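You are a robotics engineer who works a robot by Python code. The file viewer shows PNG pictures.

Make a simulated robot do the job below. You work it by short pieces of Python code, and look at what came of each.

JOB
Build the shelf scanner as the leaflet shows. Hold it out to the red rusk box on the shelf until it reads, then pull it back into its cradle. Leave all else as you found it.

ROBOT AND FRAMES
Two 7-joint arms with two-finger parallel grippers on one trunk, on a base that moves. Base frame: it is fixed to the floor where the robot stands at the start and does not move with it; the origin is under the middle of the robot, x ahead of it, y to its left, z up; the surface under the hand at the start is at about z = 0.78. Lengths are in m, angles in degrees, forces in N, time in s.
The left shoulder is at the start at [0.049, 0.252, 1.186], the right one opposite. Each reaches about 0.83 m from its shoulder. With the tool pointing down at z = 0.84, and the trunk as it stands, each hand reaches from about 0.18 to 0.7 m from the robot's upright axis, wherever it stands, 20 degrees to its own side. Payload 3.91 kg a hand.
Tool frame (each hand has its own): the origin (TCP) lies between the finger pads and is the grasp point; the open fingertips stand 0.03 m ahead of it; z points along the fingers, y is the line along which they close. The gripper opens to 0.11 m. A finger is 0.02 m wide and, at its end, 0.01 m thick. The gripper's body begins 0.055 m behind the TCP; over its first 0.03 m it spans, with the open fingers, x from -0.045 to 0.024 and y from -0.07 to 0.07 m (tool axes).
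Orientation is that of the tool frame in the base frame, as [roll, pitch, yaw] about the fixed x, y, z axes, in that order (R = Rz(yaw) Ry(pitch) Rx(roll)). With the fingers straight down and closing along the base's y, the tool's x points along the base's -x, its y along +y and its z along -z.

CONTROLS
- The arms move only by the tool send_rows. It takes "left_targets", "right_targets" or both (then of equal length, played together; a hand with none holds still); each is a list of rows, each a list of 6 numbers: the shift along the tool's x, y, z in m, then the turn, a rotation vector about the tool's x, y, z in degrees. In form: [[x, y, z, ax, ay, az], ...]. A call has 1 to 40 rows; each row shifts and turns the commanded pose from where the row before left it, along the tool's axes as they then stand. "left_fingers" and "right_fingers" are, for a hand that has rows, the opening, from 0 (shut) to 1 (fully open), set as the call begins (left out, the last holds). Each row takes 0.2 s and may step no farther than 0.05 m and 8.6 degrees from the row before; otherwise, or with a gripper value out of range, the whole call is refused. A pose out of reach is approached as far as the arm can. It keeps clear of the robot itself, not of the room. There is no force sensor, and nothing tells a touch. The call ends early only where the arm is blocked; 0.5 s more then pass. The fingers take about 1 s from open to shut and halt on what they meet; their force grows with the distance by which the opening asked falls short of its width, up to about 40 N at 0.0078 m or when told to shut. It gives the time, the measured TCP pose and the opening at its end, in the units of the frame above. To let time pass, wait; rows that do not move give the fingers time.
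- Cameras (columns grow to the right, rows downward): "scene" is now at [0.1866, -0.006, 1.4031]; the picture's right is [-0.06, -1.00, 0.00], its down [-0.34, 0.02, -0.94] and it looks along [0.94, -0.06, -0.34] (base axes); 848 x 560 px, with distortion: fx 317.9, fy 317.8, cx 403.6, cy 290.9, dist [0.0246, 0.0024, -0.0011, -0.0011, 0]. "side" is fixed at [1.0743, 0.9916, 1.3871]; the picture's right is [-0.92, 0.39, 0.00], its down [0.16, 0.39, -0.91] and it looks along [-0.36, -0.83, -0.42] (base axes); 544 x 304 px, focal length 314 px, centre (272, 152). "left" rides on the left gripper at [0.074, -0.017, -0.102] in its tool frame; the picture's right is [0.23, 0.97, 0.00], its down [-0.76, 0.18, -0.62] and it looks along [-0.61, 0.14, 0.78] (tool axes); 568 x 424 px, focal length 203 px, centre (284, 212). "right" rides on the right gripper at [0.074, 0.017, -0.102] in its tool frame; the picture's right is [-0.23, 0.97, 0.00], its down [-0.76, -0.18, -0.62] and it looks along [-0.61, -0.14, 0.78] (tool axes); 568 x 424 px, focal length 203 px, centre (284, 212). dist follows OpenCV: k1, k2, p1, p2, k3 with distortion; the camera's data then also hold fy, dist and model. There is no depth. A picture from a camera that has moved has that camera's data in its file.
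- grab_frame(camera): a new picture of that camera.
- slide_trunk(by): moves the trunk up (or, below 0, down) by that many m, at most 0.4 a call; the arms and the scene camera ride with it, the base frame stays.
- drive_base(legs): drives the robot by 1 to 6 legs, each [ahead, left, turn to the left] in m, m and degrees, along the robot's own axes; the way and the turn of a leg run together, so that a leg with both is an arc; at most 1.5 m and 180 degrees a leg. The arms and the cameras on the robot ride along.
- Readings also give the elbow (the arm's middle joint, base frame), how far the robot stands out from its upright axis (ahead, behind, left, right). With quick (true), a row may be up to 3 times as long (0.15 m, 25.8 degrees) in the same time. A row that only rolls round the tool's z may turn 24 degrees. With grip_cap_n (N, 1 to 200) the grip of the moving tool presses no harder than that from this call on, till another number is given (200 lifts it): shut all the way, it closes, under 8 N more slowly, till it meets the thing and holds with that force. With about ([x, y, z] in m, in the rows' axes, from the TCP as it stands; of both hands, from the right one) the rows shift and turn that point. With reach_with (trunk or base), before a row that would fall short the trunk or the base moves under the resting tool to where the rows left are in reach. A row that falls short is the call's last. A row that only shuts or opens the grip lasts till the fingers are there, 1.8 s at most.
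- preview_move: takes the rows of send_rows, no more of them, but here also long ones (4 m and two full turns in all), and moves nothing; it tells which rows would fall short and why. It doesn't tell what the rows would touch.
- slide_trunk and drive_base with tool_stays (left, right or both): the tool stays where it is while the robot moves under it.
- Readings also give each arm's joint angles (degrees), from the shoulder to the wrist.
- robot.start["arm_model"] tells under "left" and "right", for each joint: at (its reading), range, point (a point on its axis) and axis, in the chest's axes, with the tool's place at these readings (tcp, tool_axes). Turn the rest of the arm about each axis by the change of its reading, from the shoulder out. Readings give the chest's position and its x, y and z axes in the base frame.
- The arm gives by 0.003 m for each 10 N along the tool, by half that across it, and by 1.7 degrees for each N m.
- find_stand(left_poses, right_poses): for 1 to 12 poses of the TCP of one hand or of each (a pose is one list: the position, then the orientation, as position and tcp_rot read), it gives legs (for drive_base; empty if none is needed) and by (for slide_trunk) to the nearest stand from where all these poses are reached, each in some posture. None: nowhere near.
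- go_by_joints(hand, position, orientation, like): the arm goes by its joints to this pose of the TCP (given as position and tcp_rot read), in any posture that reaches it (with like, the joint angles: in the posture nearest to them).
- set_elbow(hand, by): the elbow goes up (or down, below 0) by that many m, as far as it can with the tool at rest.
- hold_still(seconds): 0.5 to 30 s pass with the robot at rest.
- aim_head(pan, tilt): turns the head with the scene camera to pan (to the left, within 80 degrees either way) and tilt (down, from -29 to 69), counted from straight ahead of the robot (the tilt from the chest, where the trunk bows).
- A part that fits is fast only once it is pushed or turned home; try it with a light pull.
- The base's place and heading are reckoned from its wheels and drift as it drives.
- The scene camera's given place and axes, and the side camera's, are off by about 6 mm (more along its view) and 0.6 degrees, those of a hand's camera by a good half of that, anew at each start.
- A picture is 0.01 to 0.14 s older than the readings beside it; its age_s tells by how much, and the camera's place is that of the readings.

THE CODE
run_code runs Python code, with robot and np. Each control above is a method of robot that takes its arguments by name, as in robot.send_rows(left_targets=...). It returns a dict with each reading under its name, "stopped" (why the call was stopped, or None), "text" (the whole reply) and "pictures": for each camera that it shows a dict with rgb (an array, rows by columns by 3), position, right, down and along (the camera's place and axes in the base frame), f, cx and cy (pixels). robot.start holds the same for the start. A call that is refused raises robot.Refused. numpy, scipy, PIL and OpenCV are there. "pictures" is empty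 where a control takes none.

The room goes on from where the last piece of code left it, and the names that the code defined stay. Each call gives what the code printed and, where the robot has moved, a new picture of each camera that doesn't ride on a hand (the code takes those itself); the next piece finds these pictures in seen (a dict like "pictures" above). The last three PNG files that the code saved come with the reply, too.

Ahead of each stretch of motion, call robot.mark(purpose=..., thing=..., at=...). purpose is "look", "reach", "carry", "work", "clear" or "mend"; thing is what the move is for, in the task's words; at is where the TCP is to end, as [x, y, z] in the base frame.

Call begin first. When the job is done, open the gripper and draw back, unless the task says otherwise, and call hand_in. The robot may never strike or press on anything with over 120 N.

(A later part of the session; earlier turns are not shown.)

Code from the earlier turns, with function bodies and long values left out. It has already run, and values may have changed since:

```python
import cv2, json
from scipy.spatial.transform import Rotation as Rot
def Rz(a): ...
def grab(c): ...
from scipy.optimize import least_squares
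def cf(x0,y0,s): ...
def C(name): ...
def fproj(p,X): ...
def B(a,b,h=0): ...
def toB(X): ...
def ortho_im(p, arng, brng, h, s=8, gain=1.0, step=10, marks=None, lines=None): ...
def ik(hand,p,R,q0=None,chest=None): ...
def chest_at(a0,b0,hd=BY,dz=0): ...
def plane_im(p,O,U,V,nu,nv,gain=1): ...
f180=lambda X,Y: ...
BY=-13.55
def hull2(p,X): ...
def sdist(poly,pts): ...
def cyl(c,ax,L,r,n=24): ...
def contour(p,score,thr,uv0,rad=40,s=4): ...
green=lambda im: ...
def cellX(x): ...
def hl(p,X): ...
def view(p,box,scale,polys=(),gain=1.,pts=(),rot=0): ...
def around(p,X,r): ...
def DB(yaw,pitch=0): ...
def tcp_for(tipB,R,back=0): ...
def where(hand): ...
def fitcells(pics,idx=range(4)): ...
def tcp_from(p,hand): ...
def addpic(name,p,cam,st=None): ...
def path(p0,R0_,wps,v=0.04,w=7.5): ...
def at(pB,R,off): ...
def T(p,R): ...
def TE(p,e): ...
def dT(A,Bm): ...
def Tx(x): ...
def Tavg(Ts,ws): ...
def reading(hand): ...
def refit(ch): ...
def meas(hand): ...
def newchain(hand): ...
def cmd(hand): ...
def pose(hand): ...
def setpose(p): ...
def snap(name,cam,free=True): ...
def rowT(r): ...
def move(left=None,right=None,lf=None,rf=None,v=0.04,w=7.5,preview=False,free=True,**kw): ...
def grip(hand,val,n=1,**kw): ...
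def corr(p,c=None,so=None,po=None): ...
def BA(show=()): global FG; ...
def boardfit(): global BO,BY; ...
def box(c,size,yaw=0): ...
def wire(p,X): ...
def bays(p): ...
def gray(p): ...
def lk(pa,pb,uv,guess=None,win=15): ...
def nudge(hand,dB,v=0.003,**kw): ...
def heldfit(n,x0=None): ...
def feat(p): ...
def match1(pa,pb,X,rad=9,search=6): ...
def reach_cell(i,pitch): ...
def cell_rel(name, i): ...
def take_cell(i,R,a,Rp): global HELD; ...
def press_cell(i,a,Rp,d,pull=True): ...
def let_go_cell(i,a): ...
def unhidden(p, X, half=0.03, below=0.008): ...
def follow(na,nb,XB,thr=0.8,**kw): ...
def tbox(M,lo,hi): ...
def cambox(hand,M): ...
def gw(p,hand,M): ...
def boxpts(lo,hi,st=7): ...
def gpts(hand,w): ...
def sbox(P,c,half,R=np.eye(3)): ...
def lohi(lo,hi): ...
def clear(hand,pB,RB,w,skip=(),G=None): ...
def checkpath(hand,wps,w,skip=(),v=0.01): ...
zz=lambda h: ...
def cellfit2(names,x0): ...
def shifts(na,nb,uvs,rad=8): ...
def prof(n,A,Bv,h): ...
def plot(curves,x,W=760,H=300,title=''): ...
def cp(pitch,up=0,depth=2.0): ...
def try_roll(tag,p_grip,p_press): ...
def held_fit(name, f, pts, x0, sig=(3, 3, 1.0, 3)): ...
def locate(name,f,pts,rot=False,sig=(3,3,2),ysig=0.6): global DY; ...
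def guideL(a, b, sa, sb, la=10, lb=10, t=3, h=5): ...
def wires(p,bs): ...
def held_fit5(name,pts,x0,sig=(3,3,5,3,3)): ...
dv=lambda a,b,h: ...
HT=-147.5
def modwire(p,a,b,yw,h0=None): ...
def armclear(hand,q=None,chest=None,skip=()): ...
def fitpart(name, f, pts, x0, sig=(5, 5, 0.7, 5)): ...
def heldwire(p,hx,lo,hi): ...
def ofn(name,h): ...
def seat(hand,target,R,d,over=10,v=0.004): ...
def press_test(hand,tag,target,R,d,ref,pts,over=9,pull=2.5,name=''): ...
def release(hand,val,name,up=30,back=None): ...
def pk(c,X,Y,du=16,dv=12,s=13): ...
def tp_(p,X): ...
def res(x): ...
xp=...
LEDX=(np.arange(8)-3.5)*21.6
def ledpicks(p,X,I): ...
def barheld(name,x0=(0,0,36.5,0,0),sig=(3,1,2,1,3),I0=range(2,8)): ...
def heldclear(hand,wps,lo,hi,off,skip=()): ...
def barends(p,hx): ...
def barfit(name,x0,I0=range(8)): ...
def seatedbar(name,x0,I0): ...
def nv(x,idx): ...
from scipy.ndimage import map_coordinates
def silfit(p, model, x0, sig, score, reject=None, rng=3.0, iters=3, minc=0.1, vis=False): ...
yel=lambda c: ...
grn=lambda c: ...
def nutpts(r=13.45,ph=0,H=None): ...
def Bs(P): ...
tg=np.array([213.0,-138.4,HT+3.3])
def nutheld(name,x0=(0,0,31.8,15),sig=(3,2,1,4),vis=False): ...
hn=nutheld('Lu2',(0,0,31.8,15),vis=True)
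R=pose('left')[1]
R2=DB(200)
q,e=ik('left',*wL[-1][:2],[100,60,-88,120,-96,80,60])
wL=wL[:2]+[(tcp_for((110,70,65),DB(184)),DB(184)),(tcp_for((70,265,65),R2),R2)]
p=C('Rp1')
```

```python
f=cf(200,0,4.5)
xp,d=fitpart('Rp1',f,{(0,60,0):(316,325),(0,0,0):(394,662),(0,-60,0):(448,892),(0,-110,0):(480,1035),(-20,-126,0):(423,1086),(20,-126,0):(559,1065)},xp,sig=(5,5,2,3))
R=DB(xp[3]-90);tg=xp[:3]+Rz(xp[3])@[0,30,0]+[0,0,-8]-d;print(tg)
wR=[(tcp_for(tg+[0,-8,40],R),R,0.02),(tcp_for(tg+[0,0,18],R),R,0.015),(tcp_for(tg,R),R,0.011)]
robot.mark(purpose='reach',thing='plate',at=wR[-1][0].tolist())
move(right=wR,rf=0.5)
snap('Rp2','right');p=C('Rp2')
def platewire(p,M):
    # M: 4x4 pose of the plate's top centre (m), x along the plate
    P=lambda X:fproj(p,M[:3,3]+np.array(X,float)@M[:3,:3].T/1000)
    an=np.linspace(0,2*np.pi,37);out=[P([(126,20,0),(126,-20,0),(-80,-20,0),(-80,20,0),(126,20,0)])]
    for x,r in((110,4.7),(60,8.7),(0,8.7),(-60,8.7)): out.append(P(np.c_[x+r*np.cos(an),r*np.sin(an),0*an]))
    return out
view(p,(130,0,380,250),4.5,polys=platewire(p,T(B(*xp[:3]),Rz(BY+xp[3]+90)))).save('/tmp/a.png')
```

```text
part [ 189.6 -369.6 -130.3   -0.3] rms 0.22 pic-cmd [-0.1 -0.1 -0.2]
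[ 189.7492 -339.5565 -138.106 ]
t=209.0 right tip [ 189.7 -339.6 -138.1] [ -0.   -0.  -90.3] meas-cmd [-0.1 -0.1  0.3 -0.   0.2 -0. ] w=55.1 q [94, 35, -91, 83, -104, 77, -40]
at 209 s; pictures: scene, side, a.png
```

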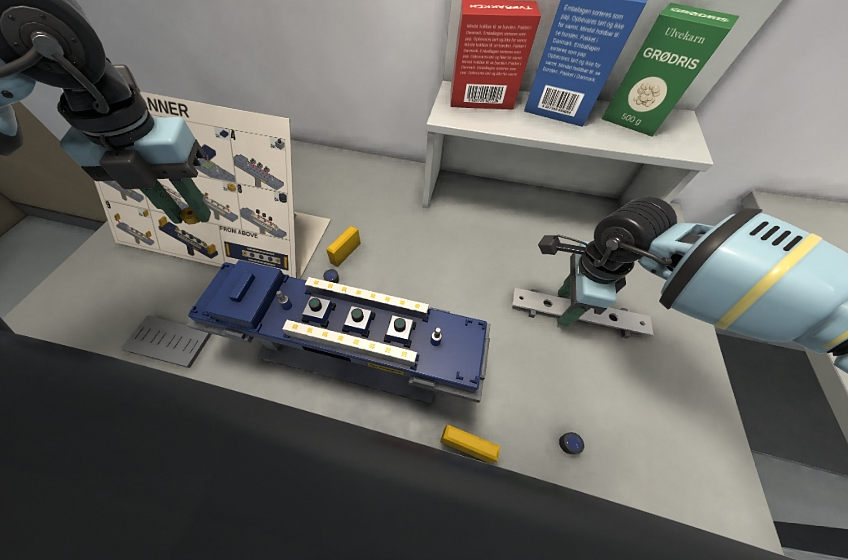

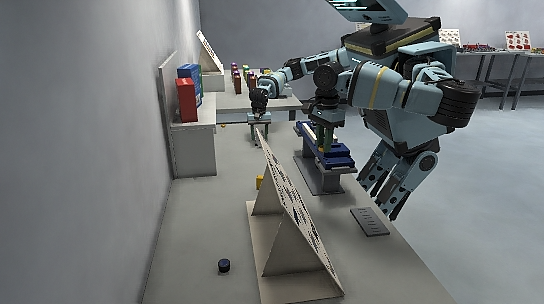

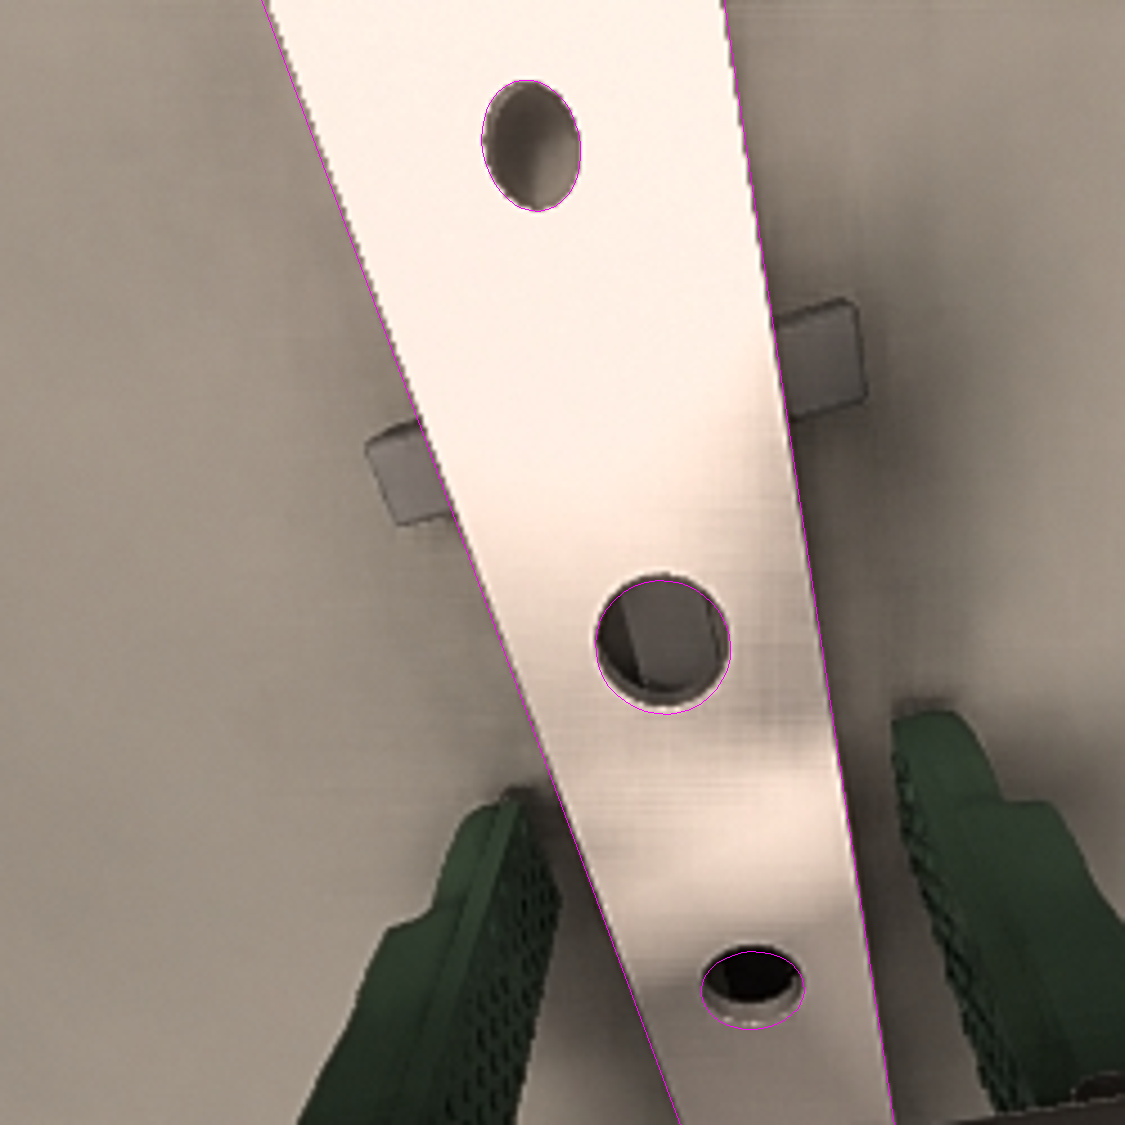

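```python
def edgefit(p,curves,x0,sig,score,rng=3.0,iters=3,minc=12,reject=None,w=0.35):
    # curves(x)-> (N,3) points and (N,3) points a little to the LOW-score side; fits x so that the points lie on edges
    S=score(p['rgb'].astype(float));x=np.array(x0,float);x0=x.copy();RJ=reject(p['rgb'].astype(float)).astype(float) if reject else None
    for it in range(iters):
        A,Tn,Nn=curves(x);a=fproj(p,A);t=fproj(p,Tn)-a;n=np.c_[t[:,1],-t[:,0]];n/=np.linalg.norm(n,axis=1)[:,None];n*=np.sign(((fproj(p,Nn)-a)*n).sum(1))[:,None]
        I=[];O=[];ss=np.linspace(-rng,rng,25)
        for i in range(len(a)):
            P=a[i]+ss[:,None]*n[i]
            if P.min()<1 or P[:,0].max()>S.shape[1]-1 or P[:,1].max()>S.shape[0]-1: continue
            if RJ is not None and map_coordinates(RJ,[P[:,1]-.5,P[:,0]-.5],order=1).max()>0.3: continue
            pr=map_coordinates(S,[P[:,1]-.5,P[:,0]-.5],order=3,prefilter=False);g=-(pr[4:]-pr[:-4]);k=g.argmax()
            if g[k]<minc or k==0 or k==len(g)-1: continue
            ww=np.clip(g-0.6*g[k],0,None);ww[:max(0,k-5)]=0;ww[k+6:]=0;I.append(i);O.append(a[i]+n[i]*(ww@ss[2:-2])/ww.sum())
        O=np.array(O);N=n[I]
        s=least_squares(lambda x:np.r_[((fproj(p,curves(x)[0][I])-O)*N).sum(1)/w,(x-x0)/sig],x,loss='soft_l1');x=s.x
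    print('edge',np.round(x,2),len(I),'of',len(a),'med',np.round(np.median(np.abs(s.fun[:len(I)]))*w,2));return x,O
def platecurves(holes,edges,W=20):
    A=[];Tn=[];Nn=[]
    for x,r in holes:
        for a in np.linspace(0,2*np.pi,24,endpoint=False):
            c,s_=np.cos(a),np.sin(a);A.append((x+r*c,r*s_,0));Tn.append((x+r*c-.2*s_,r*s_+.2*c,0));Nn.append((x+(r-.5)*c,(r-.5)*s_,0))
    for x in edges:
        for sg in(1,-1): A.append((x,sg*W,0));Tn.append((x+.2,sg*W,0));Nn.append((x,sg*(W+.5),0))
    return [np.array(v,float) for v in(A,Tn,Nn)]
lum=lambda c:c.mean(-1)
def platefit(name,x0,sig,holes=(0,1,2),edges=np.arange(-10,118,4),reject=grn):
    # x: top centre in tool mm, yaw, pitch, roll, hole places/radii, half width
    p=C(name);tp,tR=p['tcp']
    def cv(x):
        H=[(x[6],x[8]),(x[7],x[9]),(0,x[9]),(-x[7],x[9]),(-x[6],x[8])]
        Rm=Rot.from_euler('xyz',[x[5],x[4],x[3]],degrees=True).as_matrix()
        return [tp+(P@Rm.T+x[:3])@tR.T/1000 for P in platecurves([H[i] for i in holes],edges,x[10])]
    return edgefit(p,cv,x0,sig,lum,reject=reject)
x0=np.array([-30,0,21.5,0,0,0,110,60,4.7,8.7,20])
for sig in([3,3,3,2,.1,.1,.01,.01,.3,.3,.5],[3,3,3,2,.1,.1,2,2,.3,.3,.01],[3,3,3,2,2,.1,.01,.01,.3,.3,.5]):
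    xq,O=platefit('Rp2',x0,sig)
tp,tR=C('Rp1')['tcp'];x1=x0.copy();x1[:3]=(B(*xp[:3])-tp)@tR*1000
for sig in([3,3,3,2,.1,.1,.01,.01,.3,.3,.5],[3,3,3,2,.1,.1,2,.01,.3,.3,.5]):
    xq1,O=platefit('Rp1',x1,sig,holes=(1,2,3,4),edges=np.arange(-120,96,5));print(toB(tp+tR@xq1[:3]/1000))
```

```text
edge [-29.85  -0.02  22.99  -0.05  -0.19   0.   110.    60.     4.7    8.67  19.95] 134 of 136 med 0.12
edge [-30.31  -0.06  23.4   -0.04  -0.05   0.01 110.44  60.44   4.7    8.69  20.  ] 134 of 136 med 0.1
edge [-29.84  -0.    22.87  -0.07  -0.42   0.   110.    60.     4.71   8.66  19.97] 134 of 136 med 0.11
edge [ -0.13  -0.26  91.9   -0.07  -0.14   0.   110.    60.     4.38   8.53  20.03] 183 of 184 med 0.1
[ 189.3985 -370.0601 -130.7337]
edge [ -0.14  -0.27  91.97  -0.06  -0.07   0.   110.31  60.     4.41   8.53  20.03] 183 of 184 med 0.09
[ 189.3935 -370.0725 -130.8009]
at 209 s; pictures: none, as the robot has not moved
```

```python
nudge('right',(0,0,-2.2),0.003)
grip('right',0.0);snap('Rp3','right',False)
x0[:3]=(-29.9,0,21);hp,O=platefit('Rp3',x0,[3,3,3,2,.1,.1,.01,.01,.01,.01,.01]);x0[8:]=(4.7,8.67,20)
HELD=hp[:3]/1000
R=pose('right')[1];R2=DB(-90)
wR=[(at((189.5,-370,-95),R,HELD),R,0.015),(at((170,-345,-10),R,HELD),R),(at((110,-230,68),R2,HELD),R2),(at((25,-50,75),R2,HELD),R2),(at((1,-4,62),R2,HELD),R2,0.028),(at((-0.6,-2.5,47),R2,HELD),R2,0.012)]
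checkpath('right',wR,39,skip=('plate',));heldclear('right',wR,(-126,-20,0),(126,20,5),HELD,skip=('plate',))
move(right=wR,preview=True,v=0.036)
```

```text
t=209.4 right tip [ 189.7 -339.6 -140.2] [ -0.   -0.  -90.3] meas-cmd [ 0.1  0.3  0.8 -0.1  0.2  0. ] w=55.1 q [93, 35, -91, 83, -104, 77, -40]
t=210.4 right grip w=39.2 meas-cmd [ 0.1  0.3  0.8 -0.1  0.1  0. ] None
edge [-29.91   0.22  20.81  -0.02  -0.25  -0.02 110.    60.     4.7    8.7   20.  ] 116 of 136 med 0.15
least room 9.0 m0 tip row 18 of 19 [48, 60, 76, 99, 99, 99, 99, 82, 68, 61, 57, 46, 34, 32, 34, 29, 22, 16, 8]
[(147, 'cradleR'), (141, 'cradleR'), (132, 'cradleR'), (117, 'cradleR'), (104, 'cradleR'), (92, 'cradleR'), (78, 'cradleR'), (71, 'cradleR'), (69, 'guides'), (60, 'barF'), (51, 'barF'), (45, 'barF'), (42, 'm-60'), (34, 'postR'), (31, 'postR'), (26, 'postR'), (19, 'postL'), (12, 'postL'), (5, 'postL')]
21 rows: every row is in reach
at 210 s; pictures: scene, side
```

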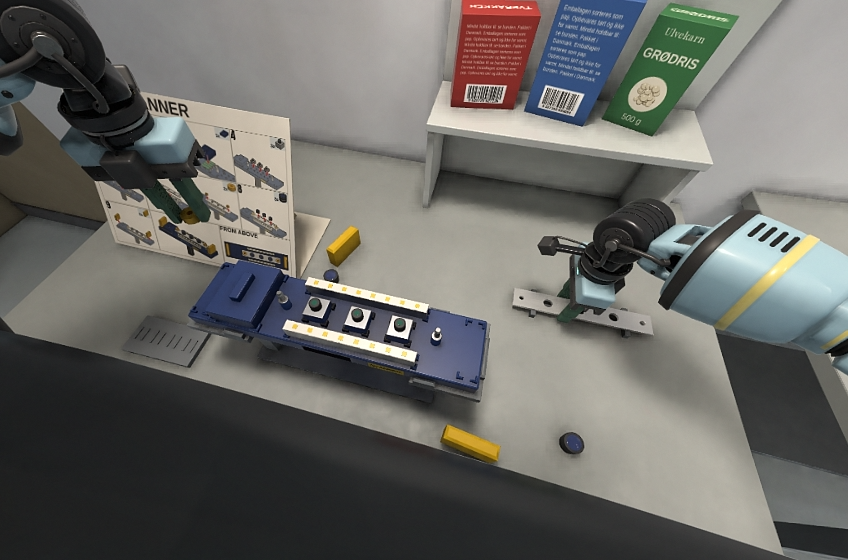

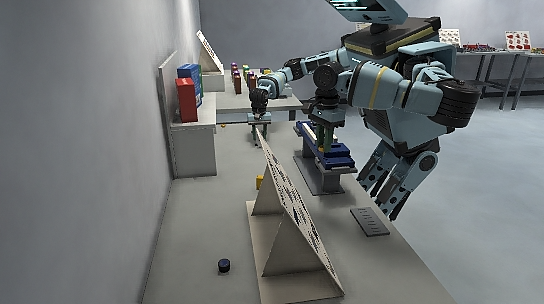

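```python
robot.mark(purpose='carry',thing='plate',at=at((0,-2,30),R2,HELD).tolist())
move(right=wR[:1])
snap('Rp4','right');x0[:6]=hp[:6];hp4,O=platefit('Rp4',x0,[3,3,3,2,3,.1,.01,.01,.01,.01,.01])
view(C('Rp4'),(130,0,380,250),4,pts=O).save('/tmp/a.png')
```

```text
t=211.4 right tip [ 189.3 -340.1 -103.3] [ -0.1  -0.  -90.3] meas-cmd [-1.  -0.4 -1.4  0.   0.2  0. ] w=39.2 q [96, 36, -90, 86, -102, 80, -39]
edge [-29.87   0.29  20.79  -0.08  -0.36  -0.03 110.    60.     4.7    8.67  20.  ] 100 of 136 med 0.17
at 211 s; pictures: scene, side, a.png
```

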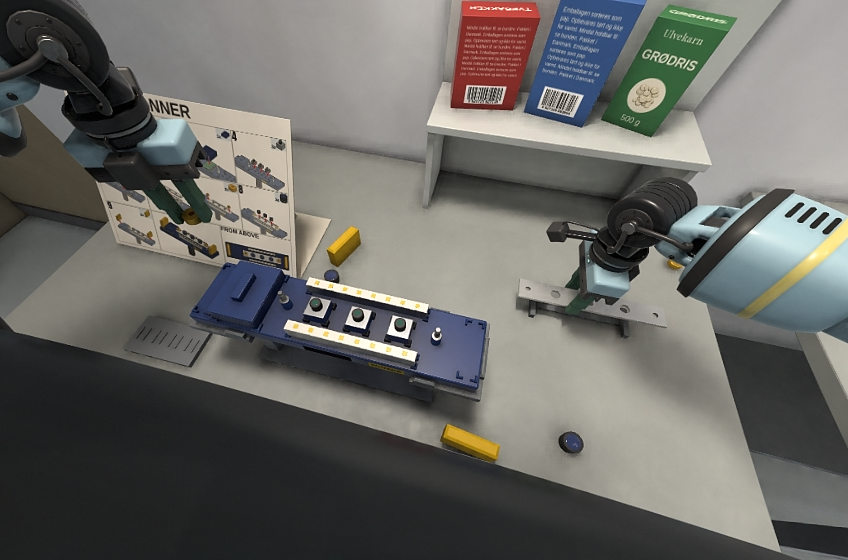

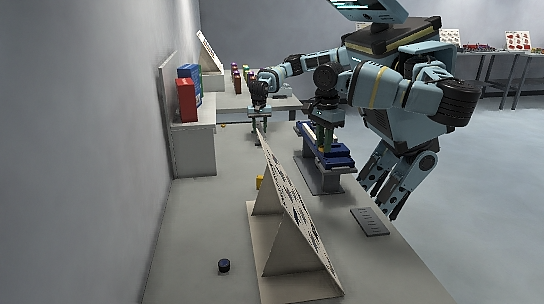

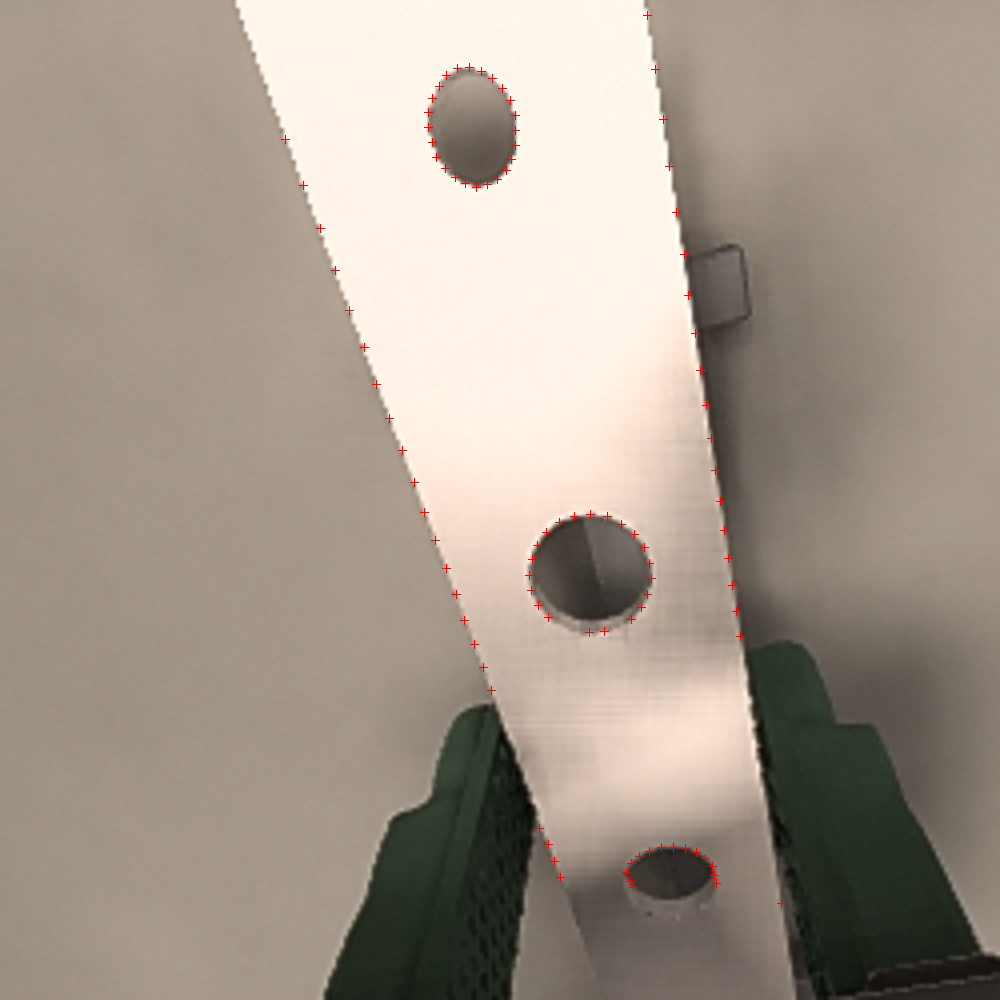

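```python
move(right=wR[1:],v=0.038)
snap('Rp5','right');x0[:6]=hp4[:6];hp5,O=platefit('Rp5',x0,[3,3,3,2,3,.1,.01,.01,.01,.01,.01])
view(C('Rp5'),(70,0,420,260),4.5,pts=O).save('/tmp/a.png')
```

```text
t=215.1 right tip [-0.6 27.5 38.9] [ -0.   0. -90.] meas-cmd [ 0.2  0.7  0.2  0.   0.2 -0.3] w=39.2 q [109, -13, -87, 87, -93, 93, 9]
edge [-29.88   0.25  20.66  -0.05  -0.32  -0.03 110.    60.     4.71   8.67  20.  ] 107 of 136 med 0.1
at 215 s; pictures: scene, side, a.png
```

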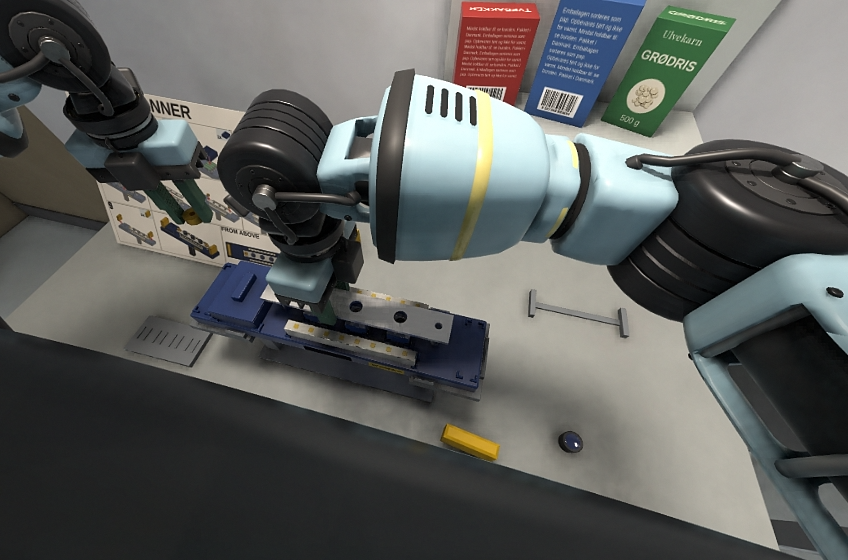

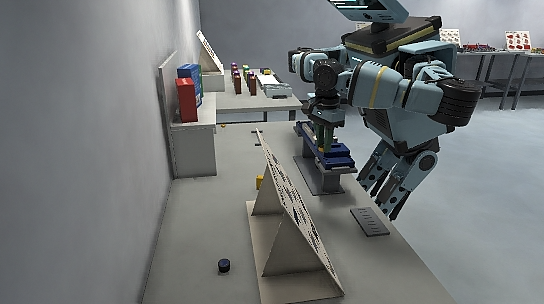

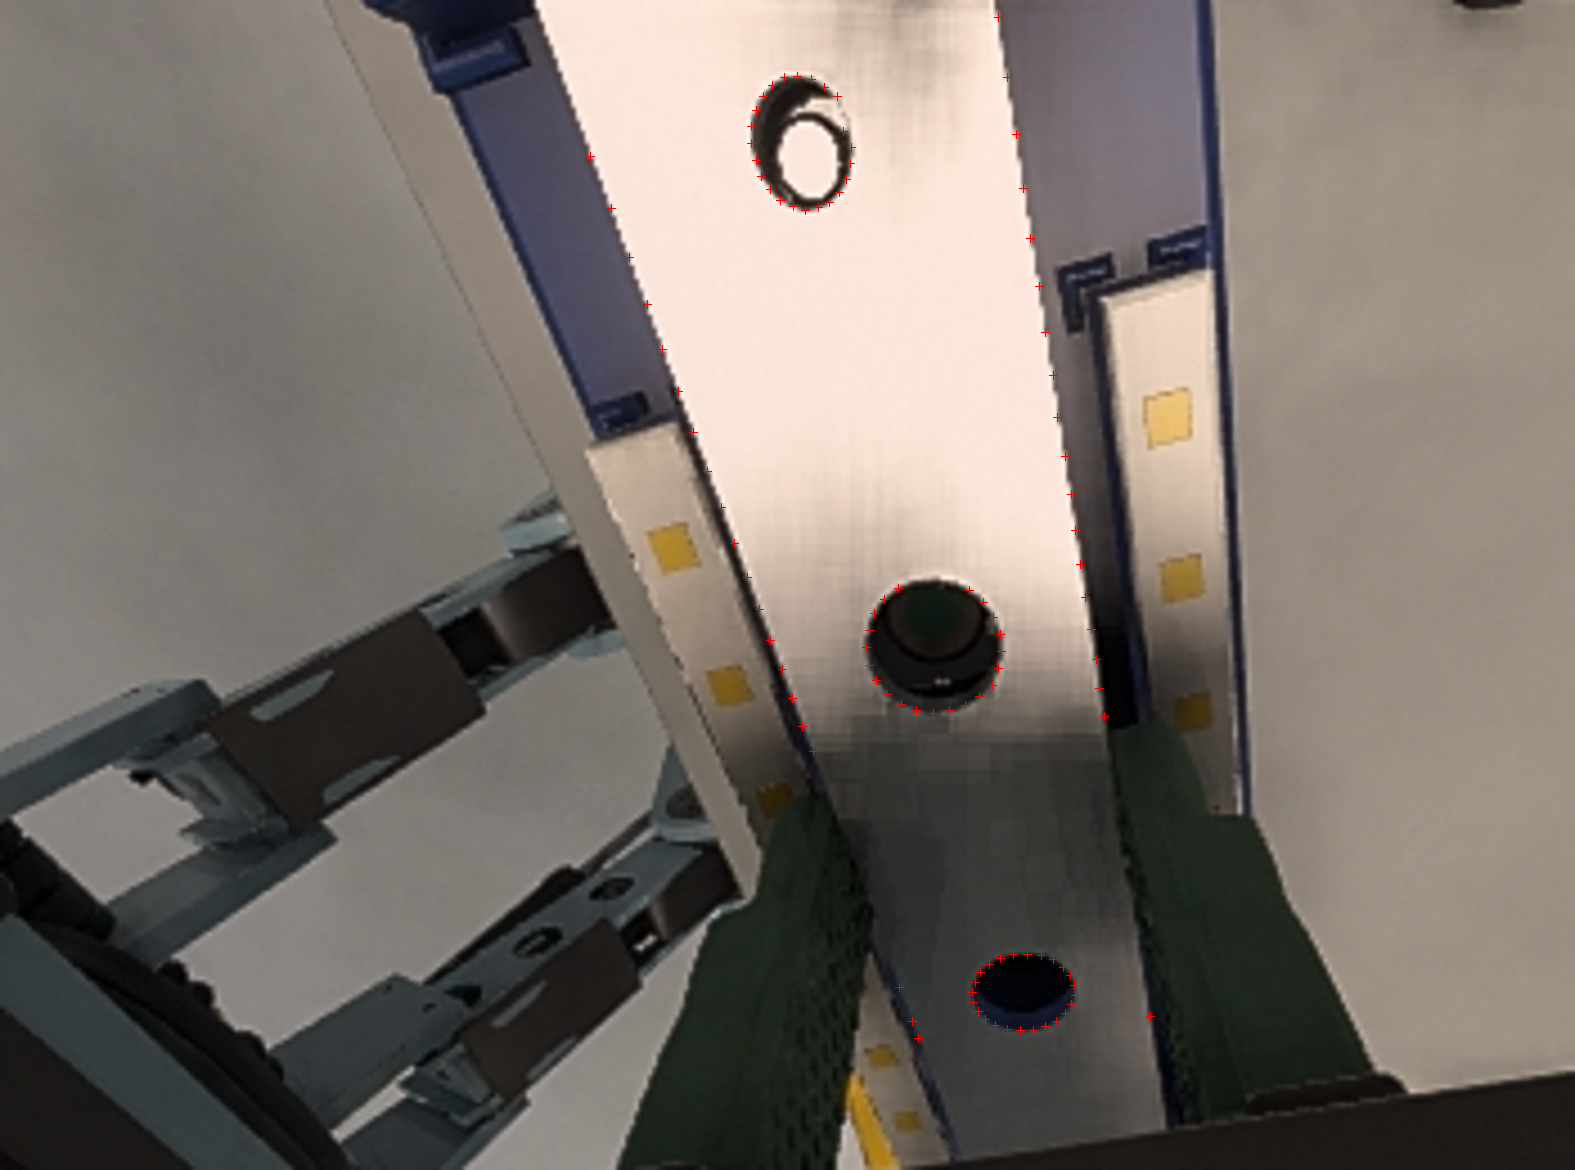

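```python
def platecheck(name,hp,xb0,near=(7,6,2,1),far=(7,6,5),hpost=35.5):
    p=C(name);tp,tR=p['tcp'];x=np.array(xb0,float);xb0=x.copy()
    Xf=lambda x,sg:Bs(np.c_[np.full(8,sg*x[4]),LEDX,np.full(8,21.)]@Rz(x[3]).T+x[:3])
    for it in range(3):
        kn=ledpicks(p,Xf(x,-1),near);kf=ledpicks(p,Xf(x,1),far);In,If=list(kn),list(kf);uv=np.array(list(kn.values())+list(kf.values()))
        s=least_squares(lambda x:np.r_[((fproj(p,np.r_[Xf(x,-1)[In],Xf(x,1)[If]])-uv)/0.2).ravel(),(x-xb0)/[5,5,3,3,0.3]],x,loss='soft_l1');x=s.x
    print('board',np.round(x,2),In,If,np.round(s.fun[:-5]*.2,1))
    c0=x[:3]+Rz(x[3])@[0,110,hpost]
    def cv(y):
        an=np.linspace(0,2*np.pi,24,endpoint=False);c,s_=np.cos(an),np.sin(an);z=0*an
        return [Bs(np.c_[r*c-t*s_,r*s_+t*c,z]+[y[0],y[1],c0[2]]) for r,t in((y[2],0),(y[2],.2),(y[2]+.5,0))]
    y,O=edgefit(p,cv,[c0[0],c0[1],3.2],[2,2,.5],lum,rng=2.0)
    Rm=Rot.from_euler('xyz',[hp[5],hp[4],hp[3]],degrees=True).as_matrix()
    H=np.array([toB(tp+tR@(Rm@[u,0,0]+hp[:3])/1000) for u in(110,0,-110)])
    print('post by LEDs',np.round(c0,2),'far post',np.round(x[:3]+Rz(x[3])@[0,-110,hpost],2),'seen',np.round(y,2));print('holes',np.round(H,2).tolist(),'yaw',np.round(np.degrees(np.arctan2(H[2,0]-H[0,0],220)),2))
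    return x,y,H,O
xb,y,H,O=platecheck('Rp5',hp5,(0,-2,0,0,36.1))
view(C('Rp5'),(225,5,275,60),16,pts=O).save('/tmp/a.png')
```

```text
board [-1.33 -3.09  1.6  -0.24 35.98] [7, 6, 2, 1] [7, 6, 5] [-0.7 -0.3 -0.4  0.1  2.7 -2.2  2.4 -1.4  0.1  0.   0.   0.4 -0.1  0.6]
edge [ -1.26 107.26   3.07] 24 of 24 med 0.09
post by LEDs [ -0.86 106.91  37.1 ] far post [  -1.79 -113.08   37.1 ] seen [ -1.26 107.26   3.07]
holes [[-0.38, 107.8, 46.65], [-0.44, -2.19, 47.25], [-0.5, -112.19, 47.85]] yaw -0.03
at 215 s; pictures: a.png
```

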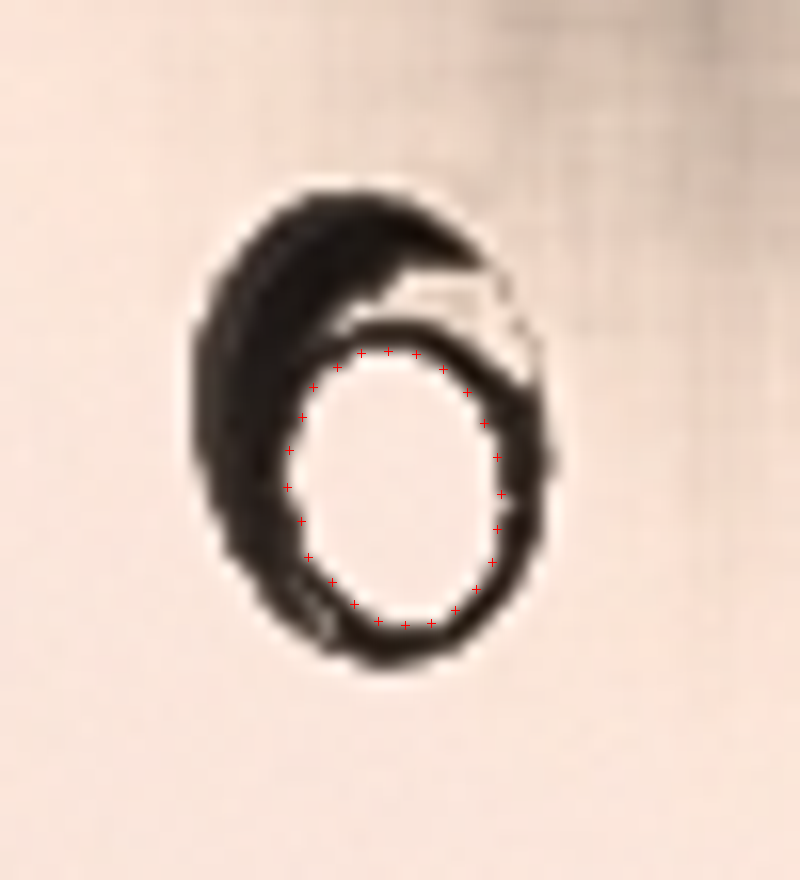

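```python
p=C('Rp5');f=cf(70,0,4.5)
Xf=lambda x,sg:Bs(np.c_[np.full(8,sg*x[4]),LEDX,np.full(8,21.)]@Rz(x[3]).T+x[:3])
print(np.round((fproj(p,Xf(xb,-1))-[70,0])*4.5));print({k:np.round((v-[70,0])*4.5) for k,v in ledpicks(p,Xf(xb,-1),(7,6,2,1)).items()})
uvn={7:None,6:None};kn=ledpicks(p,Xf(xb,-1),(7,6));kf=ledpicks(p,Xf(xb,1),(7,6,5));kn[5]=np.array(f(776,799))
kn[2]=np.array(f(880,1056));kn[1]=np.array(f(907,1121));del kn[5]
In,If=list(kn),list(kf);uv=np.array(list(kn.values())+list(kf.values()))
s=least_squares(lambda x:np.r_[((fproj(p,np.r_[Xf(x,-1)[In],Xf(x,1)[If]])-uv)/0.2).ravel(),(x-[0,-2,0,0,36.1])/[5,5,3,3,0.3]],xb);print(np.round(s.x,2),np.round(s.fun*.2,1))
for sg in(1,-1): print(s.x[:3]+Rz(s.x[3])@[0,110*sg,35.5])
ortho_im(p,(-55,55),(-70,125),s.x[2]+21,8,gain=1.3,step=10).save('/tmp/a.png')
```

```text
[[ 931. 1180.]
 [ 908. 1123.]
 [ 881. 1059.]
 [ 851.  986.]
 [ 816.  901.]
 [ 776.  803.]
 [ 728.  687.]
 [ 671.  547.]]
{7: array([673., 549.]), 6: array([730., 686.]), 2: array([ 869., 1069.]), 1: array([ 897., 1130.])}
[-1.3  -3.45  0.15 -0.18 36.23] [-0.3 -0.1 -0.1 -0.1  0.3 -0.   0.2 -0.2  0.1  0.1  0.   0.1 -0.1  0.2 -0.1 -0.1  0.  -0.   0.1]
[ -0.9567 106.545   35.6488]
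[  -1.6516 -113.4539   35.6488]
at 215 s; pictures: a.png
```

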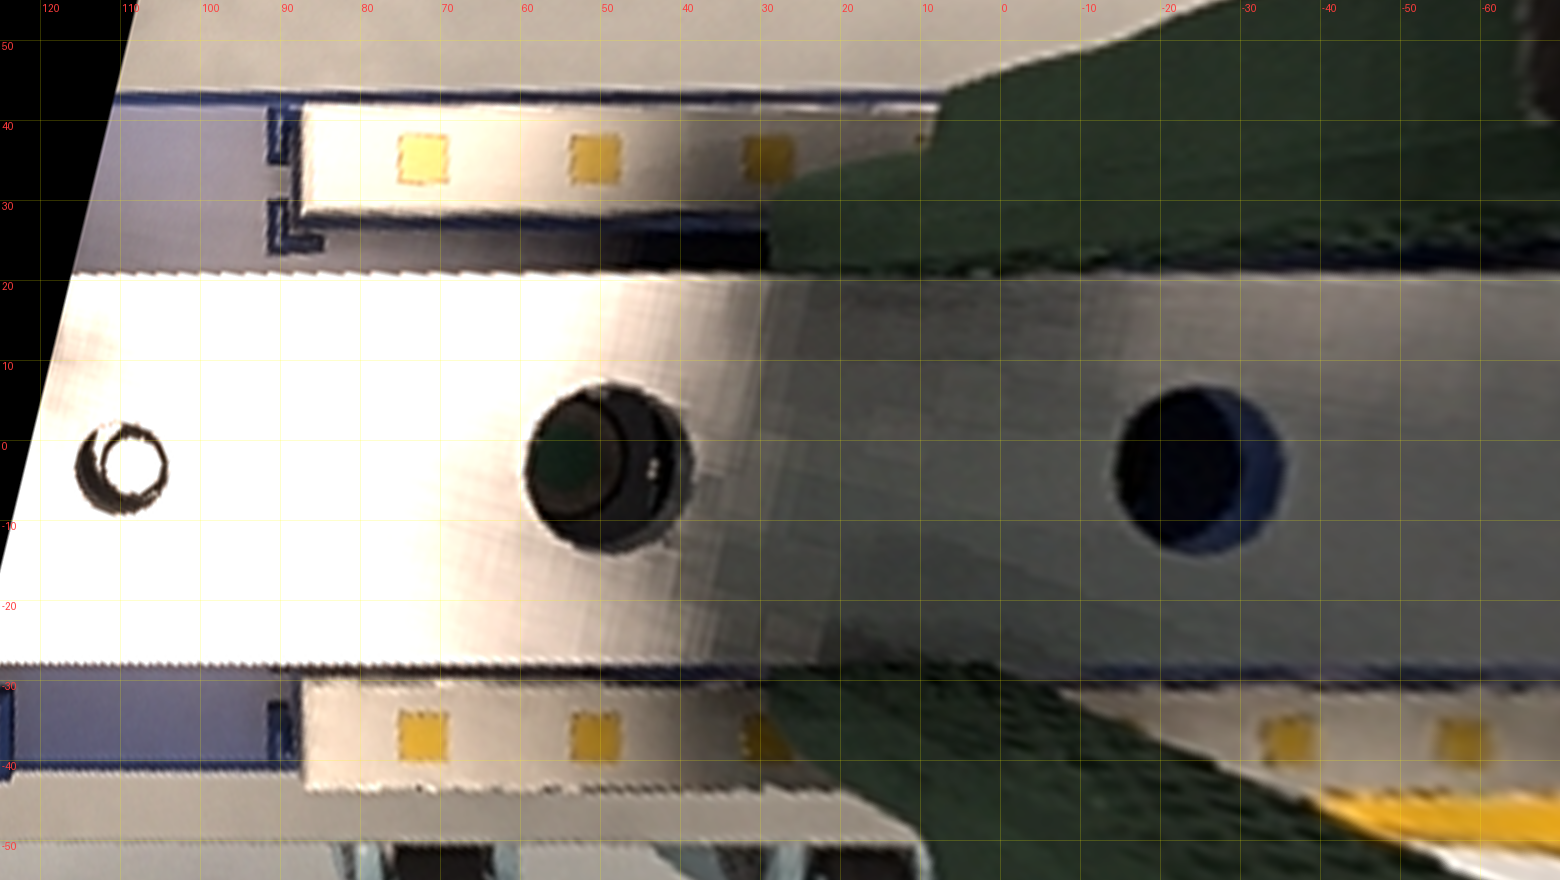

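```python
def shiftheld(hand,dB,dyaw=0,v=0.003,off=None,**kw):
    p0,R0_=pose(hand);off=HELD if off is None else off;R=Rz(dyaw)@R0_;c=p0+R0_@off+Rz(BY)@np.array(dB,float)/1000
    return move(**{hand:[(c-R@off,R,v)]},**kw)
shiftheld('right',(-1.2,-0.7,-4),-0.15)
snap('Rp6','right');x0[:6]=hp5[:6];hp6,O=platefit('Rp6',x0,[3,3,3,2,3,.1,.01,.01,.01,.01,.01])
def ledpicks(p,X,I,rad=4.2e-3):
    out={};rgb=p['rgb'].astype(float)
    for i in I:
        x=X[i];u,v=fproj(p,x[None])[0]
        Q=fproj(p,x+np.array([[1,1,0],[1,-1,0],[-1,-1,0],[-1,1,0]])@Rz(p.get('ledyaw',BY)).T*rad);u0,v0=np.floor(Q.min(0)).astype(int)-1;u1,v1=np.ceil(Q.max(0)).astype(int)+1
        if v0<0 or u0<0: continue
        m=np.zeros((v1-v0,u1-u0),np.uint8);cv2.fillConvexPoly(m,np.round((Q-[u0+.5,v0+.5])*16).astype(np.int32),1,shift=4)
        c=rgb[v0:v1,u0:u1];y=(c[...,0]-c[...,2])/(c[...,0]+10);bg=np.percentile(y[m>0],25);mx=y[m>0].max()
        if mx-bg<0.15: continue
        w=np.clip((y-bg)/(mx-bg)*2-0.5,0,1)*m;yy,xx=np.mgrid[v0:v1,u0:u1]
        out[i]=np.array([(w*xx).sum()/w.sum()+.5,(w*yy).sum()/w.sum()+.5])
    return out
xb,y,H,O=platecheck('Rp6',hp6,s.x)
view(C('Rp6'),(225,5,275,60),16,pts=O).save('/tmp/a.png')
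```

```text
t=215.9 right tip [-1.7 26.8 34.8] [ -0.   -0.  -90.2] meas-cmd [ 0.4 -0.3 -0.6  0.   0.1 -0.1] w=39.2 q [108, -12, -87, 87, -93, 93, 9]
edge [-29.89   0.23  20.69  -0.04  -0.31  -0.04 110.    60.     4.71   8.67  20.  ] 108 of 136 med 0.09
board [-1.62 -3.22  0.69 -0.26 36.13] [7, 6, 2, 1] [7, 6, 5] [-0.3 -0.1 -0.1 -0.   0.2 -0.1  0.2 -0.2  0.   0.1  0.   0.1  0.1  0.2]
edge [ -1.45 107.48   3.11] 24 of 24 med 0.09
post by LEDs [ -1.12 106.78  36.19] far post [  -2.13 -113.22   36.19] seen [ -1.45 107.48   3.11]
holes [[-1.15, 106.88, 42.41], [-1.46, -3.12, 43.0], [-1.77, -113.12, 43.59]] yaw -0.16
at 216 s; pictures: scene, side, a.png
```

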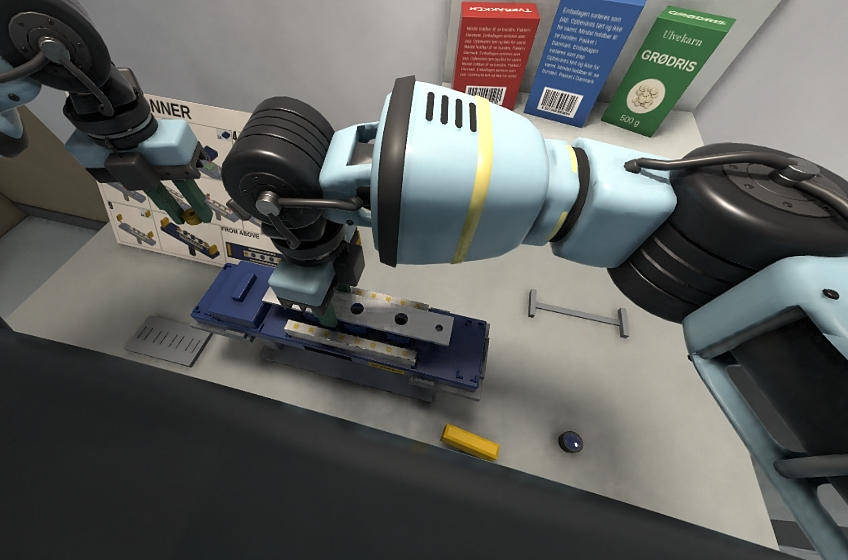

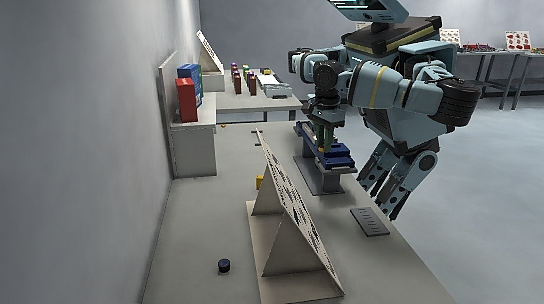

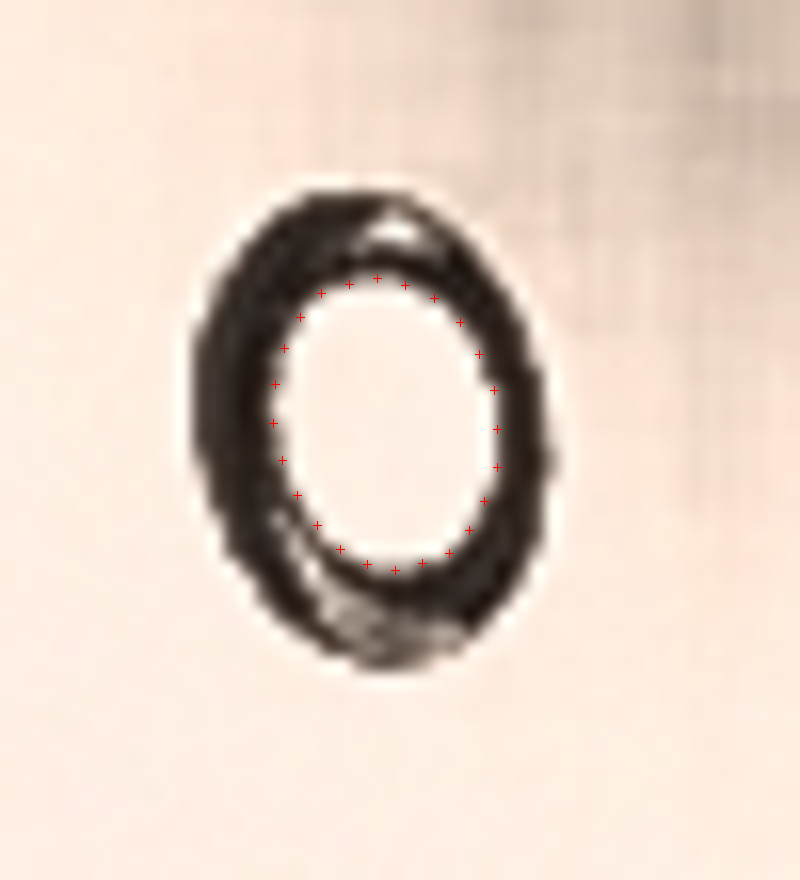

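```python
p0,R0_=pose('right');R=Rz(-0.08)@R0_;c=p0+R0_@HELD
move(right=[(c+Rz(BY)@np.array([-0.45,0.45,-1.2])/1000-R@HELD,R,0.003),(c+Rz(BY)@np.array([-0.45,0.45,-11])/1000-R@HELD,R,0.0025)],free=False)
snap('Rp7','right',False);x0[:6]=hp6[:6];hp7,O=platefit('Rp7',x0,[3,3,3,2,3,.1,.01,.01,.01,.01,.01],holes=(1,2))
view(C('Rp7'),(70,0,420,260),4.5).save('/tmp/a.png')
s_=grab('scene');view(s_,(250,260,480,390),7,gain=1.4).save('/tmp/b.png')
```

```text
t=217.2 right tip [-2.1 27.3 23.8] [ -0.   -0.  -90.3] meas-cmd [-0.5 -0.2  0.6  0.   0.1  0. ] w=39.2 q [108, -12, -88, 87, -94, 92, 9]
edge [-29.85   0.25  20.69  -0.05  -0.34  -0.03 110.    60.     4.7    8.67  20.  ] 91 of 112 med 0.09
at 217 s; pictures: scene, side, a.png, b.png
```

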